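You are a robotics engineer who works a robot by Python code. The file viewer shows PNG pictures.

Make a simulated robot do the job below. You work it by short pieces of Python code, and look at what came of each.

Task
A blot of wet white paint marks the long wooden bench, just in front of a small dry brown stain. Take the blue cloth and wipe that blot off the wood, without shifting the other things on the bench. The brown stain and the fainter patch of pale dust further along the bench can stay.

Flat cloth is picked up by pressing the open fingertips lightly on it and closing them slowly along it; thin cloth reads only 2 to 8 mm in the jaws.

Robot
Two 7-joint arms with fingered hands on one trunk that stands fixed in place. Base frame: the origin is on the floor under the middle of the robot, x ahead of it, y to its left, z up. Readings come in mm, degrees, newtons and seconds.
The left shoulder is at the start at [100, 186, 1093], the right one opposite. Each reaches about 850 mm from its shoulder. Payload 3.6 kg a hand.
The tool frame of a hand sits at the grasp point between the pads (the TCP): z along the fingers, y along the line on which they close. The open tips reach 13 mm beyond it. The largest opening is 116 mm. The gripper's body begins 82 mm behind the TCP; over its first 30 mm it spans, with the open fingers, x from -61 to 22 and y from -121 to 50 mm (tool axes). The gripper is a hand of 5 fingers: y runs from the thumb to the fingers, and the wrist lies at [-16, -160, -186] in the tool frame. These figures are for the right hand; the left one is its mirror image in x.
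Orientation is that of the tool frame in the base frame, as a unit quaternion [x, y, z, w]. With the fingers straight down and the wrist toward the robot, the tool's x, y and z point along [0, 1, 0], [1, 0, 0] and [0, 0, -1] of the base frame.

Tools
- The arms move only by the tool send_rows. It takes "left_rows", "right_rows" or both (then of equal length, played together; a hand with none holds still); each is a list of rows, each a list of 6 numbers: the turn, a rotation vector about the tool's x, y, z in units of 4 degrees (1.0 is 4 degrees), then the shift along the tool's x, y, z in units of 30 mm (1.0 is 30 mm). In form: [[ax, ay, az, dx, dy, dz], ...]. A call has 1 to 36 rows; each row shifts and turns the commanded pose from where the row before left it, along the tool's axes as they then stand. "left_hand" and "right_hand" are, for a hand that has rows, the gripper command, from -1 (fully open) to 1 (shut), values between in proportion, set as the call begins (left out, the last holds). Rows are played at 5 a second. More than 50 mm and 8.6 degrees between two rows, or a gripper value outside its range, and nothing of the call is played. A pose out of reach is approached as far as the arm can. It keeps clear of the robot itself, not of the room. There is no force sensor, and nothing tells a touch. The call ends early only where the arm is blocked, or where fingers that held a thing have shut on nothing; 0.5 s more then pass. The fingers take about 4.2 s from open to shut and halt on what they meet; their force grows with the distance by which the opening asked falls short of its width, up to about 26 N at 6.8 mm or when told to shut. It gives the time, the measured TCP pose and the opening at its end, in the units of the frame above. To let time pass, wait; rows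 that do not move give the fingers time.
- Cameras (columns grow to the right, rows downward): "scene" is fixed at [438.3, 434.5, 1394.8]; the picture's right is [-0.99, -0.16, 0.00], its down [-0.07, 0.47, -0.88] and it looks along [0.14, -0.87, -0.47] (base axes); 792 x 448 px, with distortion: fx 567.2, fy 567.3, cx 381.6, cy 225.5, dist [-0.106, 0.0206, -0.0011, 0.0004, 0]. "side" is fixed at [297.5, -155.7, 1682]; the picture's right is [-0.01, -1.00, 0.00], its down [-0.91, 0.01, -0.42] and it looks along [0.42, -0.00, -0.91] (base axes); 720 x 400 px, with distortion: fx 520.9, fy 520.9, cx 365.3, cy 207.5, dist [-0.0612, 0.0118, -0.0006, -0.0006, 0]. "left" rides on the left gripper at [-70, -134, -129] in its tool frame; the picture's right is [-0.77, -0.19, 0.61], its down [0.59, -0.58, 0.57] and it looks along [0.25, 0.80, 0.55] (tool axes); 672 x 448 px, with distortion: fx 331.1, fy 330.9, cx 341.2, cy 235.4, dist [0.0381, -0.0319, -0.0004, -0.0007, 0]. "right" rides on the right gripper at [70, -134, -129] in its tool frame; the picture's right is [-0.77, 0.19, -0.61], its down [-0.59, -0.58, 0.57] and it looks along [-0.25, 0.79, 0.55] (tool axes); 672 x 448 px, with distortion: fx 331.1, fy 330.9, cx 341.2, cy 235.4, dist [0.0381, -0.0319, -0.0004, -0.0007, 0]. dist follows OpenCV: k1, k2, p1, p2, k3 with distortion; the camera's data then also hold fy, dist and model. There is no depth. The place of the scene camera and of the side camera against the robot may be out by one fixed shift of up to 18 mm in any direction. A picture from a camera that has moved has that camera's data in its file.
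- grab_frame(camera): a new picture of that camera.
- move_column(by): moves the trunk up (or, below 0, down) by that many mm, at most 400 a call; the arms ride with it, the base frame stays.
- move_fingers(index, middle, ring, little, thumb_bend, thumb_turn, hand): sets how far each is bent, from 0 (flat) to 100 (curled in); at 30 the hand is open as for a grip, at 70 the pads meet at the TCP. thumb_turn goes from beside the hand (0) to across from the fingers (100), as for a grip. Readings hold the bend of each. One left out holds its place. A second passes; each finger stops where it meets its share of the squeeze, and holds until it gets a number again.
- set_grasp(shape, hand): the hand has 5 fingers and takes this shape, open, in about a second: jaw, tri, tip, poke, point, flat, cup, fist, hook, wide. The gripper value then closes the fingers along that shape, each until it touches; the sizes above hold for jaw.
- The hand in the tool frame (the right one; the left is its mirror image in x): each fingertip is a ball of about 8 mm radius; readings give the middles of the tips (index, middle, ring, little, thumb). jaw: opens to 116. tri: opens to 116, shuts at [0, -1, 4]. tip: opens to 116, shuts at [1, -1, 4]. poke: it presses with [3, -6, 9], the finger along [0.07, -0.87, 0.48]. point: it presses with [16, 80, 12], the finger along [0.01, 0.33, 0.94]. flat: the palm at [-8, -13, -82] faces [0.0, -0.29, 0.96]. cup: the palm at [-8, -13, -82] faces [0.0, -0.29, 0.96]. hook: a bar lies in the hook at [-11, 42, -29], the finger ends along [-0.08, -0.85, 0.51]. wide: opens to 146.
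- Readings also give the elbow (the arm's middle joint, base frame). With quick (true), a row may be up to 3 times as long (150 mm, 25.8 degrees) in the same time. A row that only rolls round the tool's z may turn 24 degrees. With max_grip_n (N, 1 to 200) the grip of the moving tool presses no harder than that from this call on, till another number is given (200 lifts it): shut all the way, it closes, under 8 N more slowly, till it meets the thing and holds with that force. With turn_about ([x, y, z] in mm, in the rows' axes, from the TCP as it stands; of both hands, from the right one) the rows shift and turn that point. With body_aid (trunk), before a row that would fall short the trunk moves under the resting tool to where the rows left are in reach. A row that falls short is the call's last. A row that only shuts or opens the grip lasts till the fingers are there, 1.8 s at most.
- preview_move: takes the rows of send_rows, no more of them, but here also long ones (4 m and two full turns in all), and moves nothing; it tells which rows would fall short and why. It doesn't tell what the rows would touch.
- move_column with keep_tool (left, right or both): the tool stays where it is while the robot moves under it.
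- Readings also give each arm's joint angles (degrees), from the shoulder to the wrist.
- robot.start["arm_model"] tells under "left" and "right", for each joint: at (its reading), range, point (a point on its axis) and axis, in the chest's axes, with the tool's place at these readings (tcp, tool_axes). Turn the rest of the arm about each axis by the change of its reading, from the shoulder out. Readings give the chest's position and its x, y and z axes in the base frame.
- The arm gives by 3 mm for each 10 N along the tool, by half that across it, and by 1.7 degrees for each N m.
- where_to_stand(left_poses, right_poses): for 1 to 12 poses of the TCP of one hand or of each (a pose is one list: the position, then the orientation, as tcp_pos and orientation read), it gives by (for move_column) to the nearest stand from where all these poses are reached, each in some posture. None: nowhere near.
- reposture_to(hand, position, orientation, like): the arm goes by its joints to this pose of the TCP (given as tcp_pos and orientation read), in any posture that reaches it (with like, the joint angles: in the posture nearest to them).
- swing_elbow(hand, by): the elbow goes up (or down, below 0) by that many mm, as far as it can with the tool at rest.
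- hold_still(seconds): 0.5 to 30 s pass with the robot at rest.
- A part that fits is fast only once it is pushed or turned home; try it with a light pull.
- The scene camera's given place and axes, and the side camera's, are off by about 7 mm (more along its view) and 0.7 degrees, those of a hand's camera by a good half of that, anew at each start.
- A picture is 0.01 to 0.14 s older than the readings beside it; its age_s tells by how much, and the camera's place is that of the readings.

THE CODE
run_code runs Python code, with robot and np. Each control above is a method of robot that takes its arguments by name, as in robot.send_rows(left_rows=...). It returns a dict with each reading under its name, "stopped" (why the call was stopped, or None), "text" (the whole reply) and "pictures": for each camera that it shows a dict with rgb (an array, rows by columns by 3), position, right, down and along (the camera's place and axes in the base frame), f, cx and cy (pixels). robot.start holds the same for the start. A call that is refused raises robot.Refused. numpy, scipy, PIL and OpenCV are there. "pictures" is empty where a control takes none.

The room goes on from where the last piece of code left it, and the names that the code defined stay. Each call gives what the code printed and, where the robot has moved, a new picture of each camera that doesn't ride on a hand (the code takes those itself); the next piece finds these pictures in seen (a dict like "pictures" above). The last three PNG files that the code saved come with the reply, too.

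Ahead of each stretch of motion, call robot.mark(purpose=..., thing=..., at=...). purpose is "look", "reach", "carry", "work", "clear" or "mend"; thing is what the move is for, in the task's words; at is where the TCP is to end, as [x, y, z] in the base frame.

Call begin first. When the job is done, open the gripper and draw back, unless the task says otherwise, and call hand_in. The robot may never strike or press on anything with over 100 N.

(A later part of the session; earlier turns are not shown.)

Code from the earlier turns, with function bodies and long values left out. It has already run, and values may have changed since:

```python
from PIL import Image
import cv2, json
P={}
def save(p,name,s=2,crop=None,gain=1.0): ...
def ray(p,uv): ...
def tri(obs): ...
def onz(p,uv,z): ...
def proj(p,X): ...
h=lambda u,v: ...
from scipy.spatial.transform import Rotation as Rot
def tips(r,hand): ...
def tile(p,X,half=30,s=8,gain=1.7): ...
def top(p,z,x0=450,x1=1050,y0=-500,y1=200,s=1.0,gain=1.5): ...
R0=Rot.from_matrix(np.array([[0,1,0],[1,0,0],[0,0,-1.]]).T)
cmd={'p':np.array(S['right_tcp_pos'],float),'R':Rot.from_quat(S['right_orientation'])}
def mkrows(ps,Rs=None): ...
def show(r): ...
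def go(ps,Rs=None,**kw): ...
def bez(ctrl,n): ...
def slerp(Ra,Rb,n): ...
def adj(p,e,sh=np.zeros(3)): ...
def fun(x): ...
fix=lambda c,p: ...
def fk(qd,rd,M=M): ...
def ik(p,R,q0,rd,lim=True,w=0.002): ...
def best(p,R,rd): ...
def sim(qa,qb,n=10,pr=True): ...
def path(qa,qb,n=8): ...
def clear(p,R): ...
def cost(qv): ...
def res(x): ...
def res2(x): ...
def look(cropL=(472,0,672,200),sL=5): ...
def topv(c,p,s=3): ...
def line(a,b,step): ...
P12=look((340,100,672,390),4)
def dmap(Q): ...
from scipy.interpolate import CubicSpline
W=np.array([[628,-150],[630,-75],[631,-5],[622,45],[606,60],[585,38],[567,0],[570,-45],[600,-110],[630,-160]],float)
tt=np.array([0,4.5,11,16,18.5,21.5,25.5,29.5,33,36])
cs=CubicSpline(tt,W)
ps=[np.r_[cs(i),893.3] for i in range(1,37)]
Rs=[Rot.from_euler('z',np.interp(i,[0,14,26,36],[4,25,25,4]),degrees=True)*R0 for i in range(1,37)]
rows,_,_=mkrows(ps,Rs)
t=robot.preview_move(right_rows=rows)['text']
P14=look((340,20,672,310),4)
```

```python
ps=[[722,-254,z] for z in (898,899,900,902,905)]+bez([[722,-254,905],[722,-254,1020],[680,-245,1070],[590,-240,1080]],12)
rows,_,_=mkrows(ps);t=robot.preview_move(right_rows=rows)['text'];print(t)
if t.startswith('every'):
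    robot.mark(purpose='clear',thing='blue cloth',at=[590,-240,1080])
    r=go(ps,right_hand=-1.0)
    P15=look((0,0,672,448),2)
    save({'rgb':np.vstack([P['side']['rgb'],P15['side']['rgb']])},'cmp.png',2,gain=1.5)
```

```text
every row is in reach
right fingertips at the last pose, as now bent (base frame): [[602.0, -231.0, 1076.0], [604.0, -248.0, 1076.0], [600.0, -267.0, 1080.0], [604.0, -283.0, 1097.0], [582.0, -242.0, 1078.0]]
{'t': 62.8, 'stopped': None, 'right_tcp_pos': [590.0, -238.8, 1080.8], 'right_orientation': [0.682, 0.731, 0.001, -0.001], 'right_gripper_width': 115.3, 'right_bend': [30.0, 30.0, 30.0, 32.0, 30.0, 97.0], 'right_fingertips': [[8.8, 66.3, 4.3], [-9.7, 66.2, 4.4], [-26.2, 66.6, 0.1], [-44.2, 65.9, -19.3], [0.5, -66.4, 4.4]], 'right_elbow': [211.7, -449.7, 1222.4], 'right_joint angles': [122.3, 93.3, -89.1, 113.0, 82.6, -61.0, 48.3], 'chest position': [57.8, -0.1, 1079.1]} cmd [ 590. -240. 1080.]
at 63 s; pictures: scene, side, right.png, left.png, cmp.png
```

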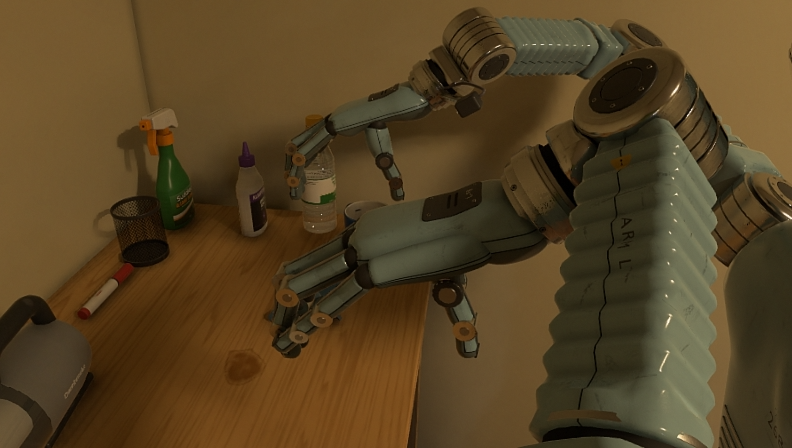

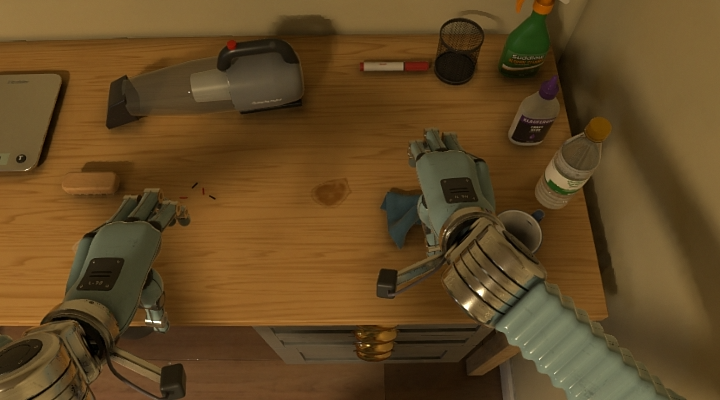

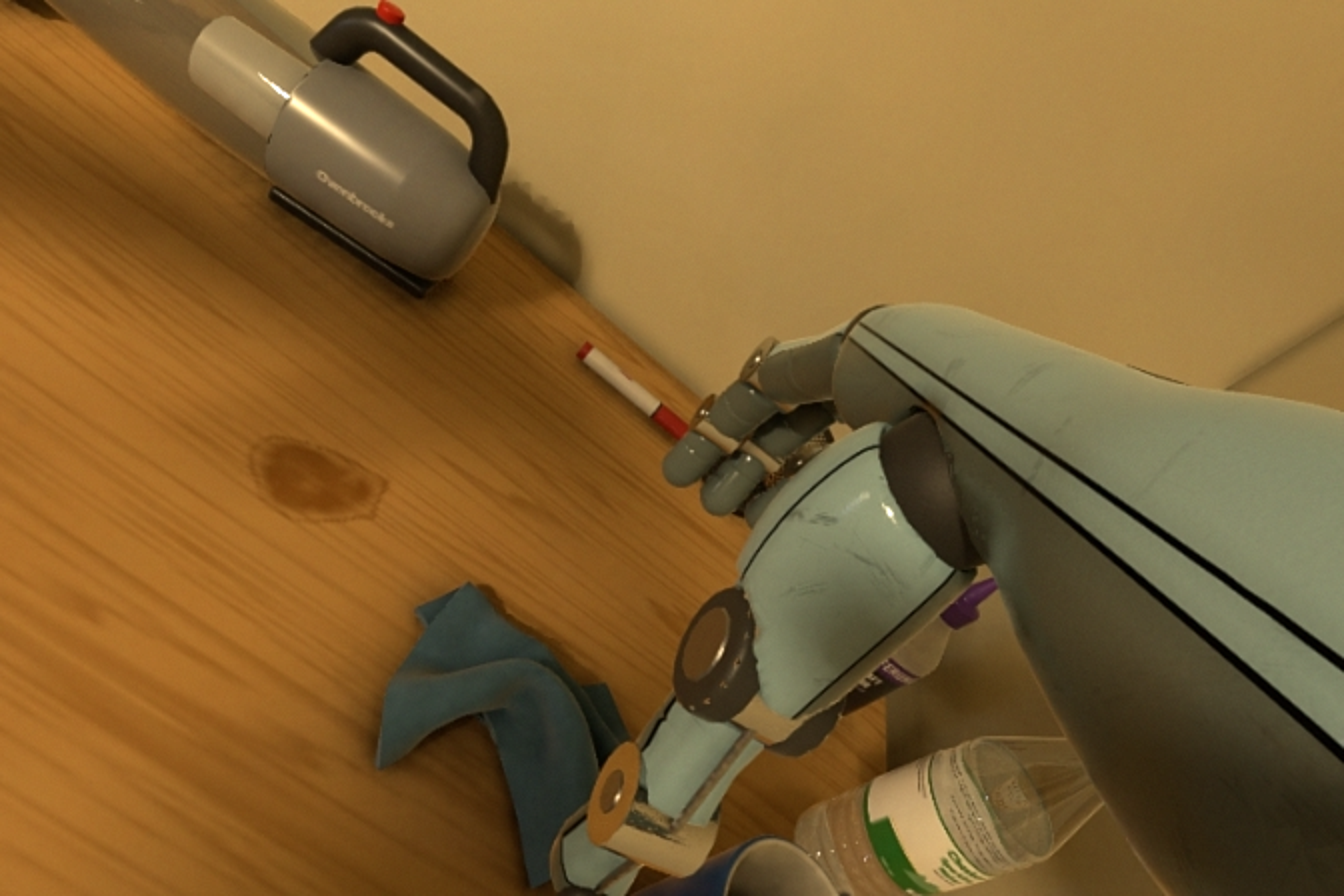

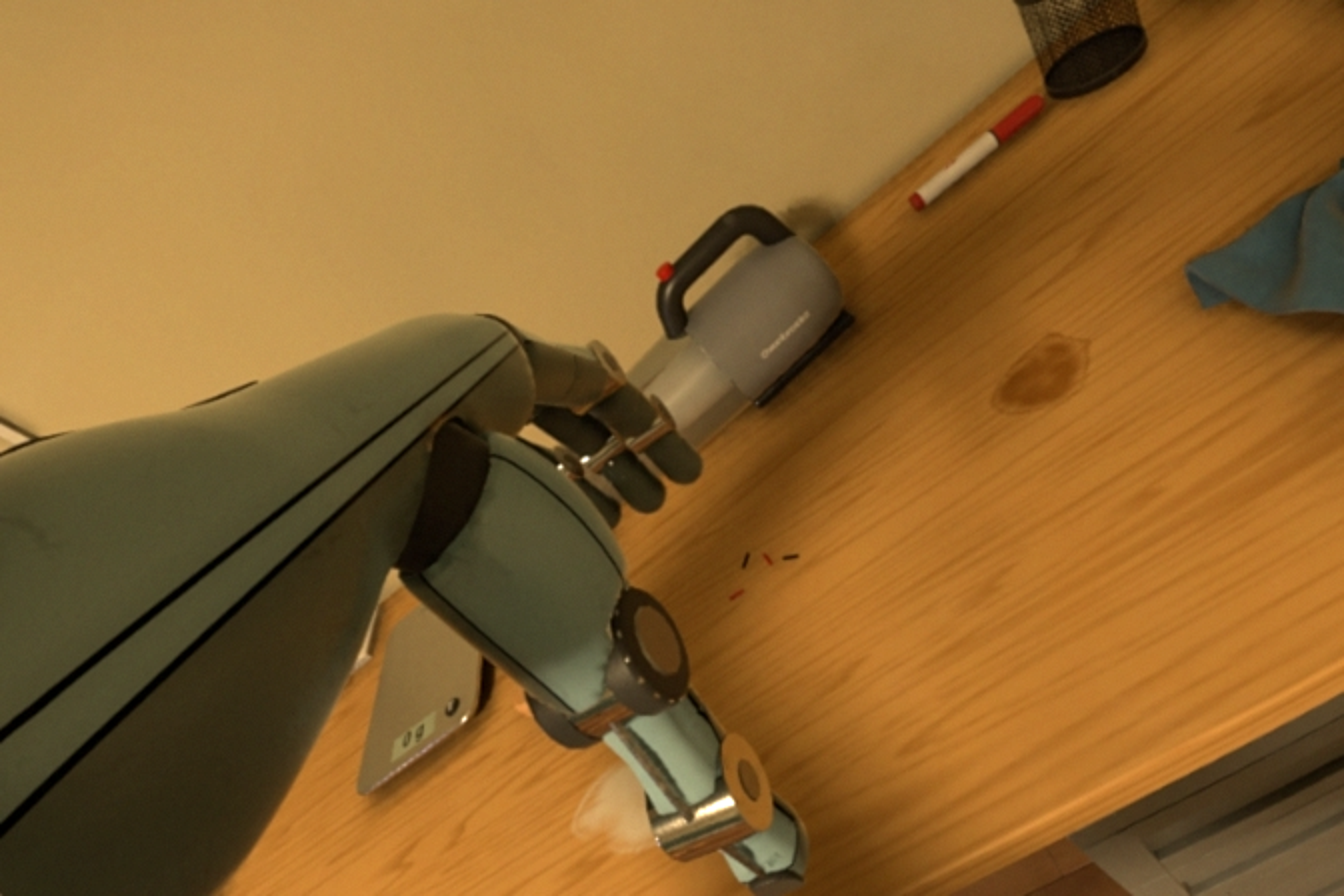

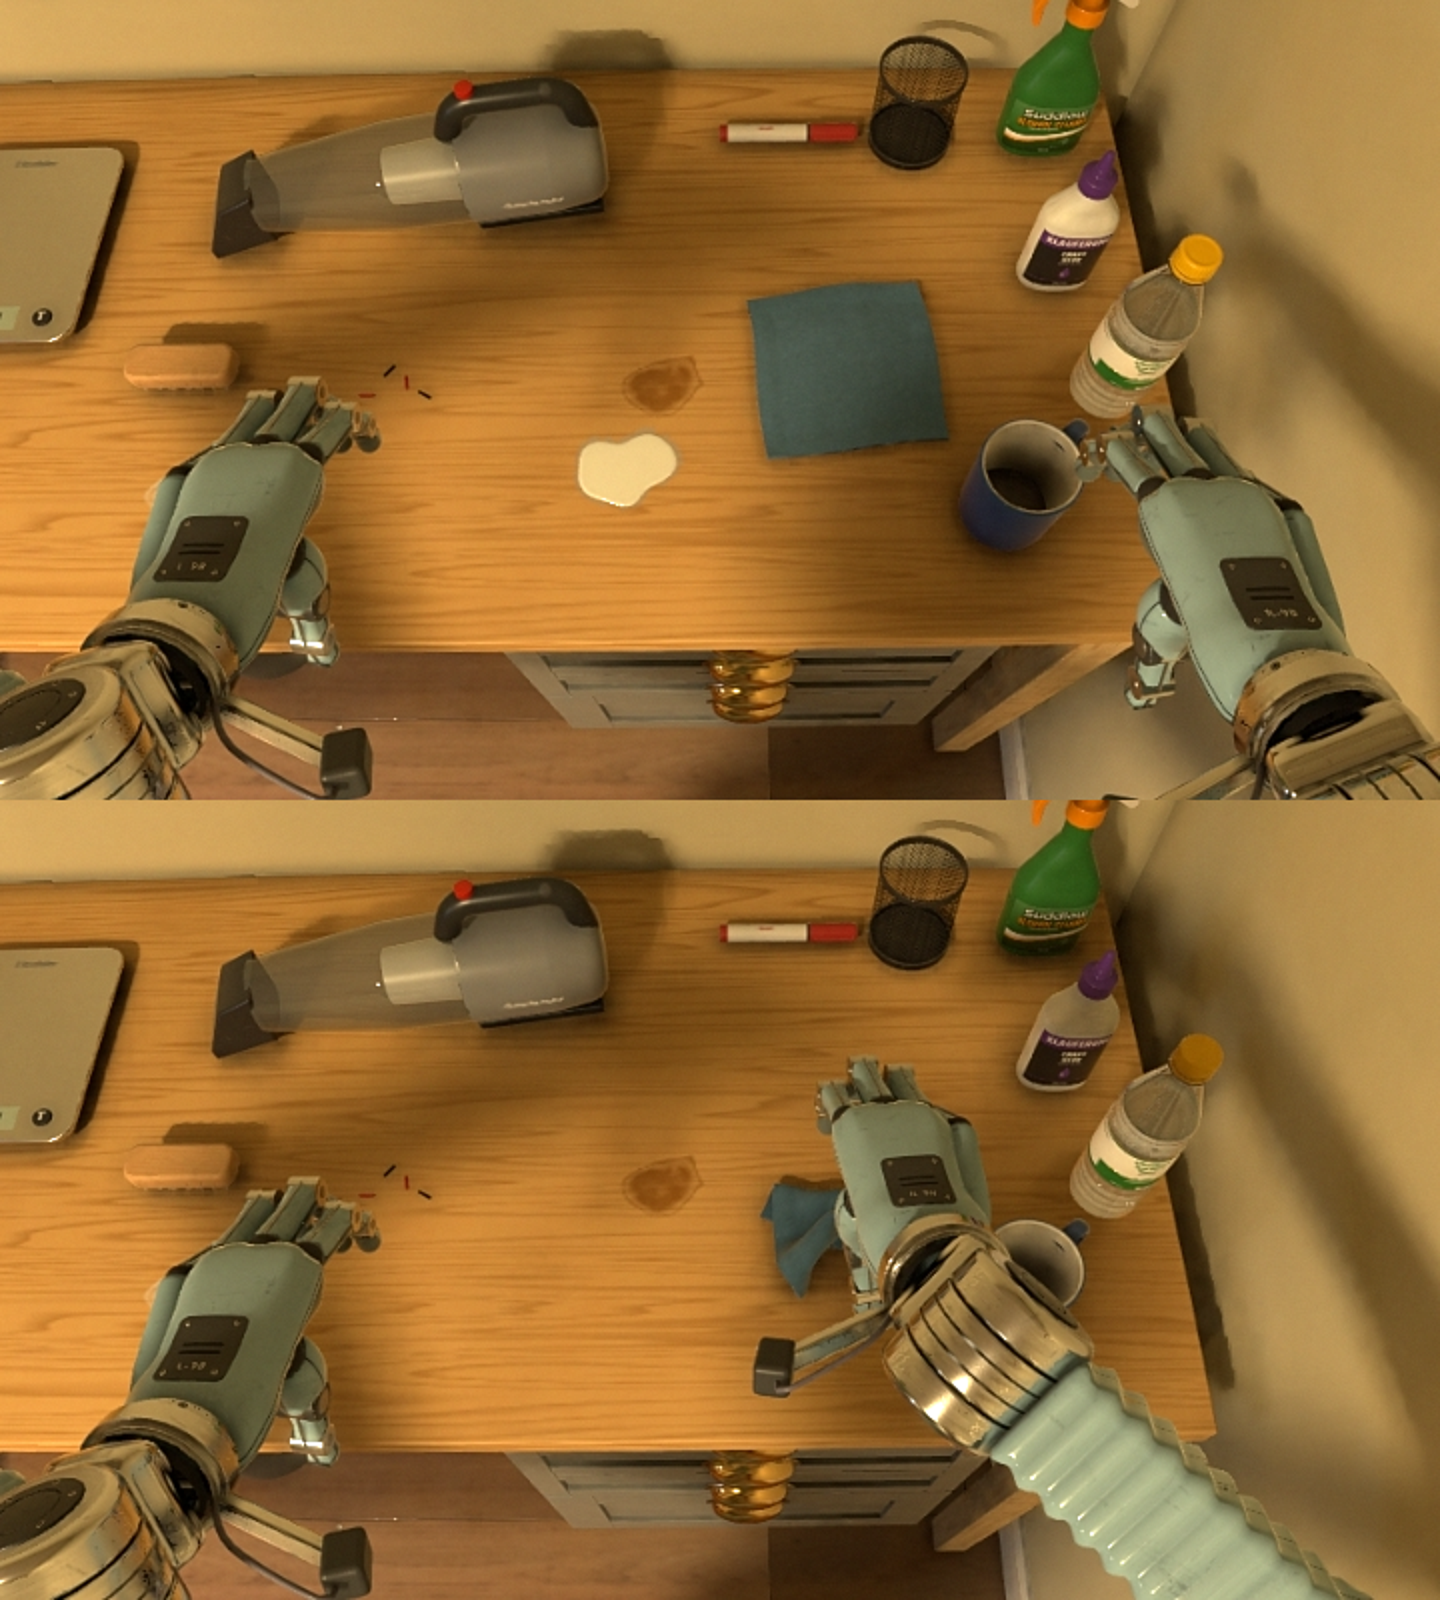

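```python
kw=dict(x0=520,x1=860,y0=-420,y1=-100,s=2,gain=1.6)
ims=[top(fix('side',P['side']),880,**kw),top(fix('right',P15['right']),886,**kw),top(fix('side',P15['side']),886,**kw)]
for a in ims[:2]:
    a=a.astype(int);m=((a[...,2]>a[...,0]*0.85)&(a[...,1]>a[...,0])).astype(np.uint8)
    n,l,st,ce=cv2.connectedComponentsWithStats(m)
    for k in range(1,n):
        if st[k,4]>3000:print(st[k,4]/4,860-ce[k,1]/2,-100-ce[k,0]/2)
Image.fromarray(np.hstack(ims)).save('c.png')
```

```text
23439.25 726.0836150900733 -258.3099075269047
7010.5 652.3148134940446 -254.07515512445616
at 63 s; pictures: c.png
```

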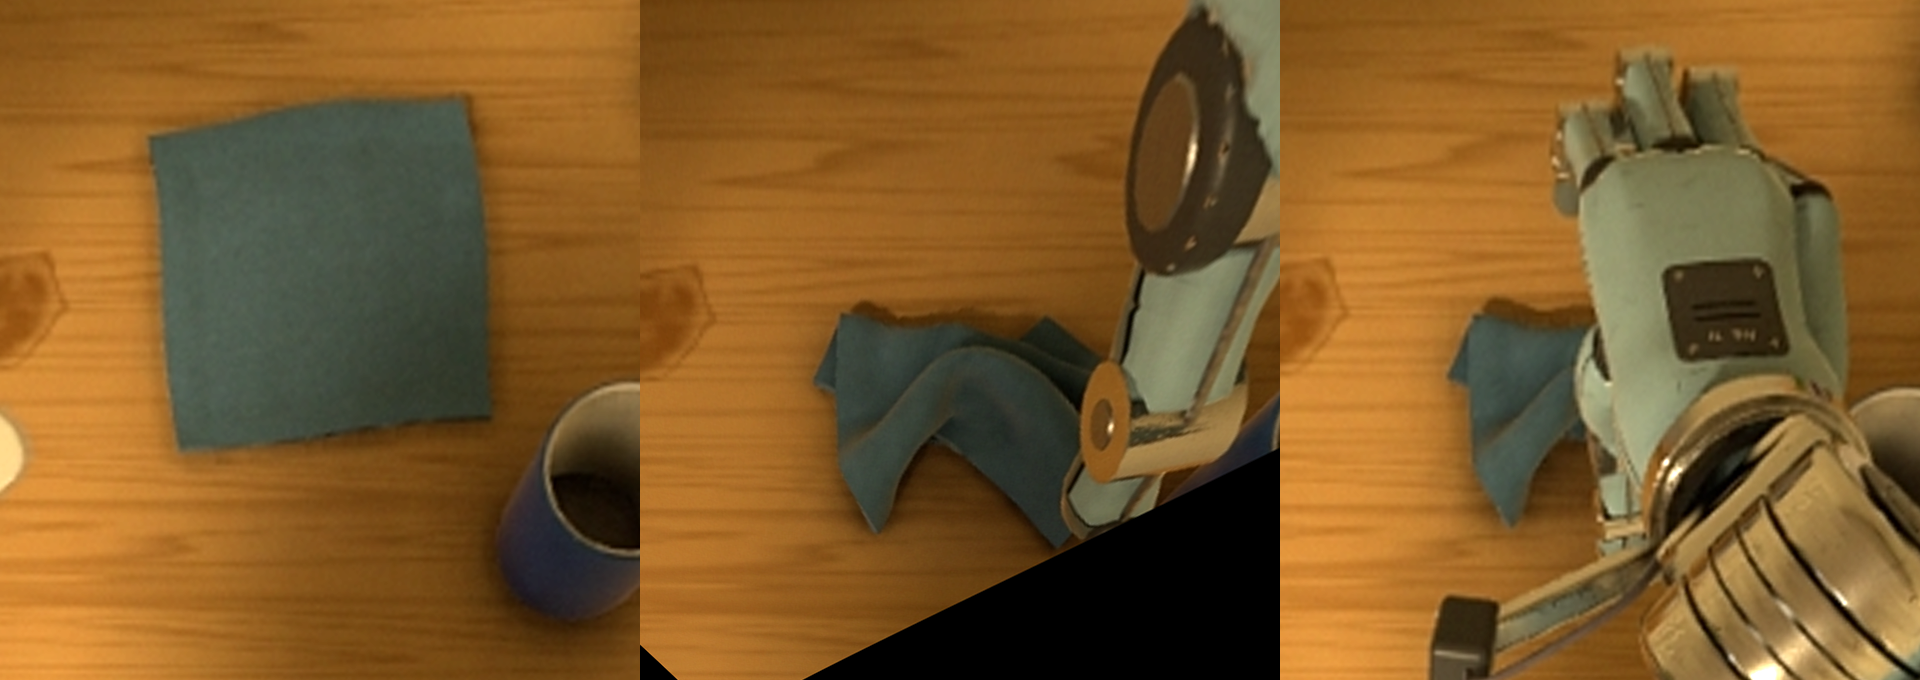

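Request:
hand_in()

```text
Handed in.
```

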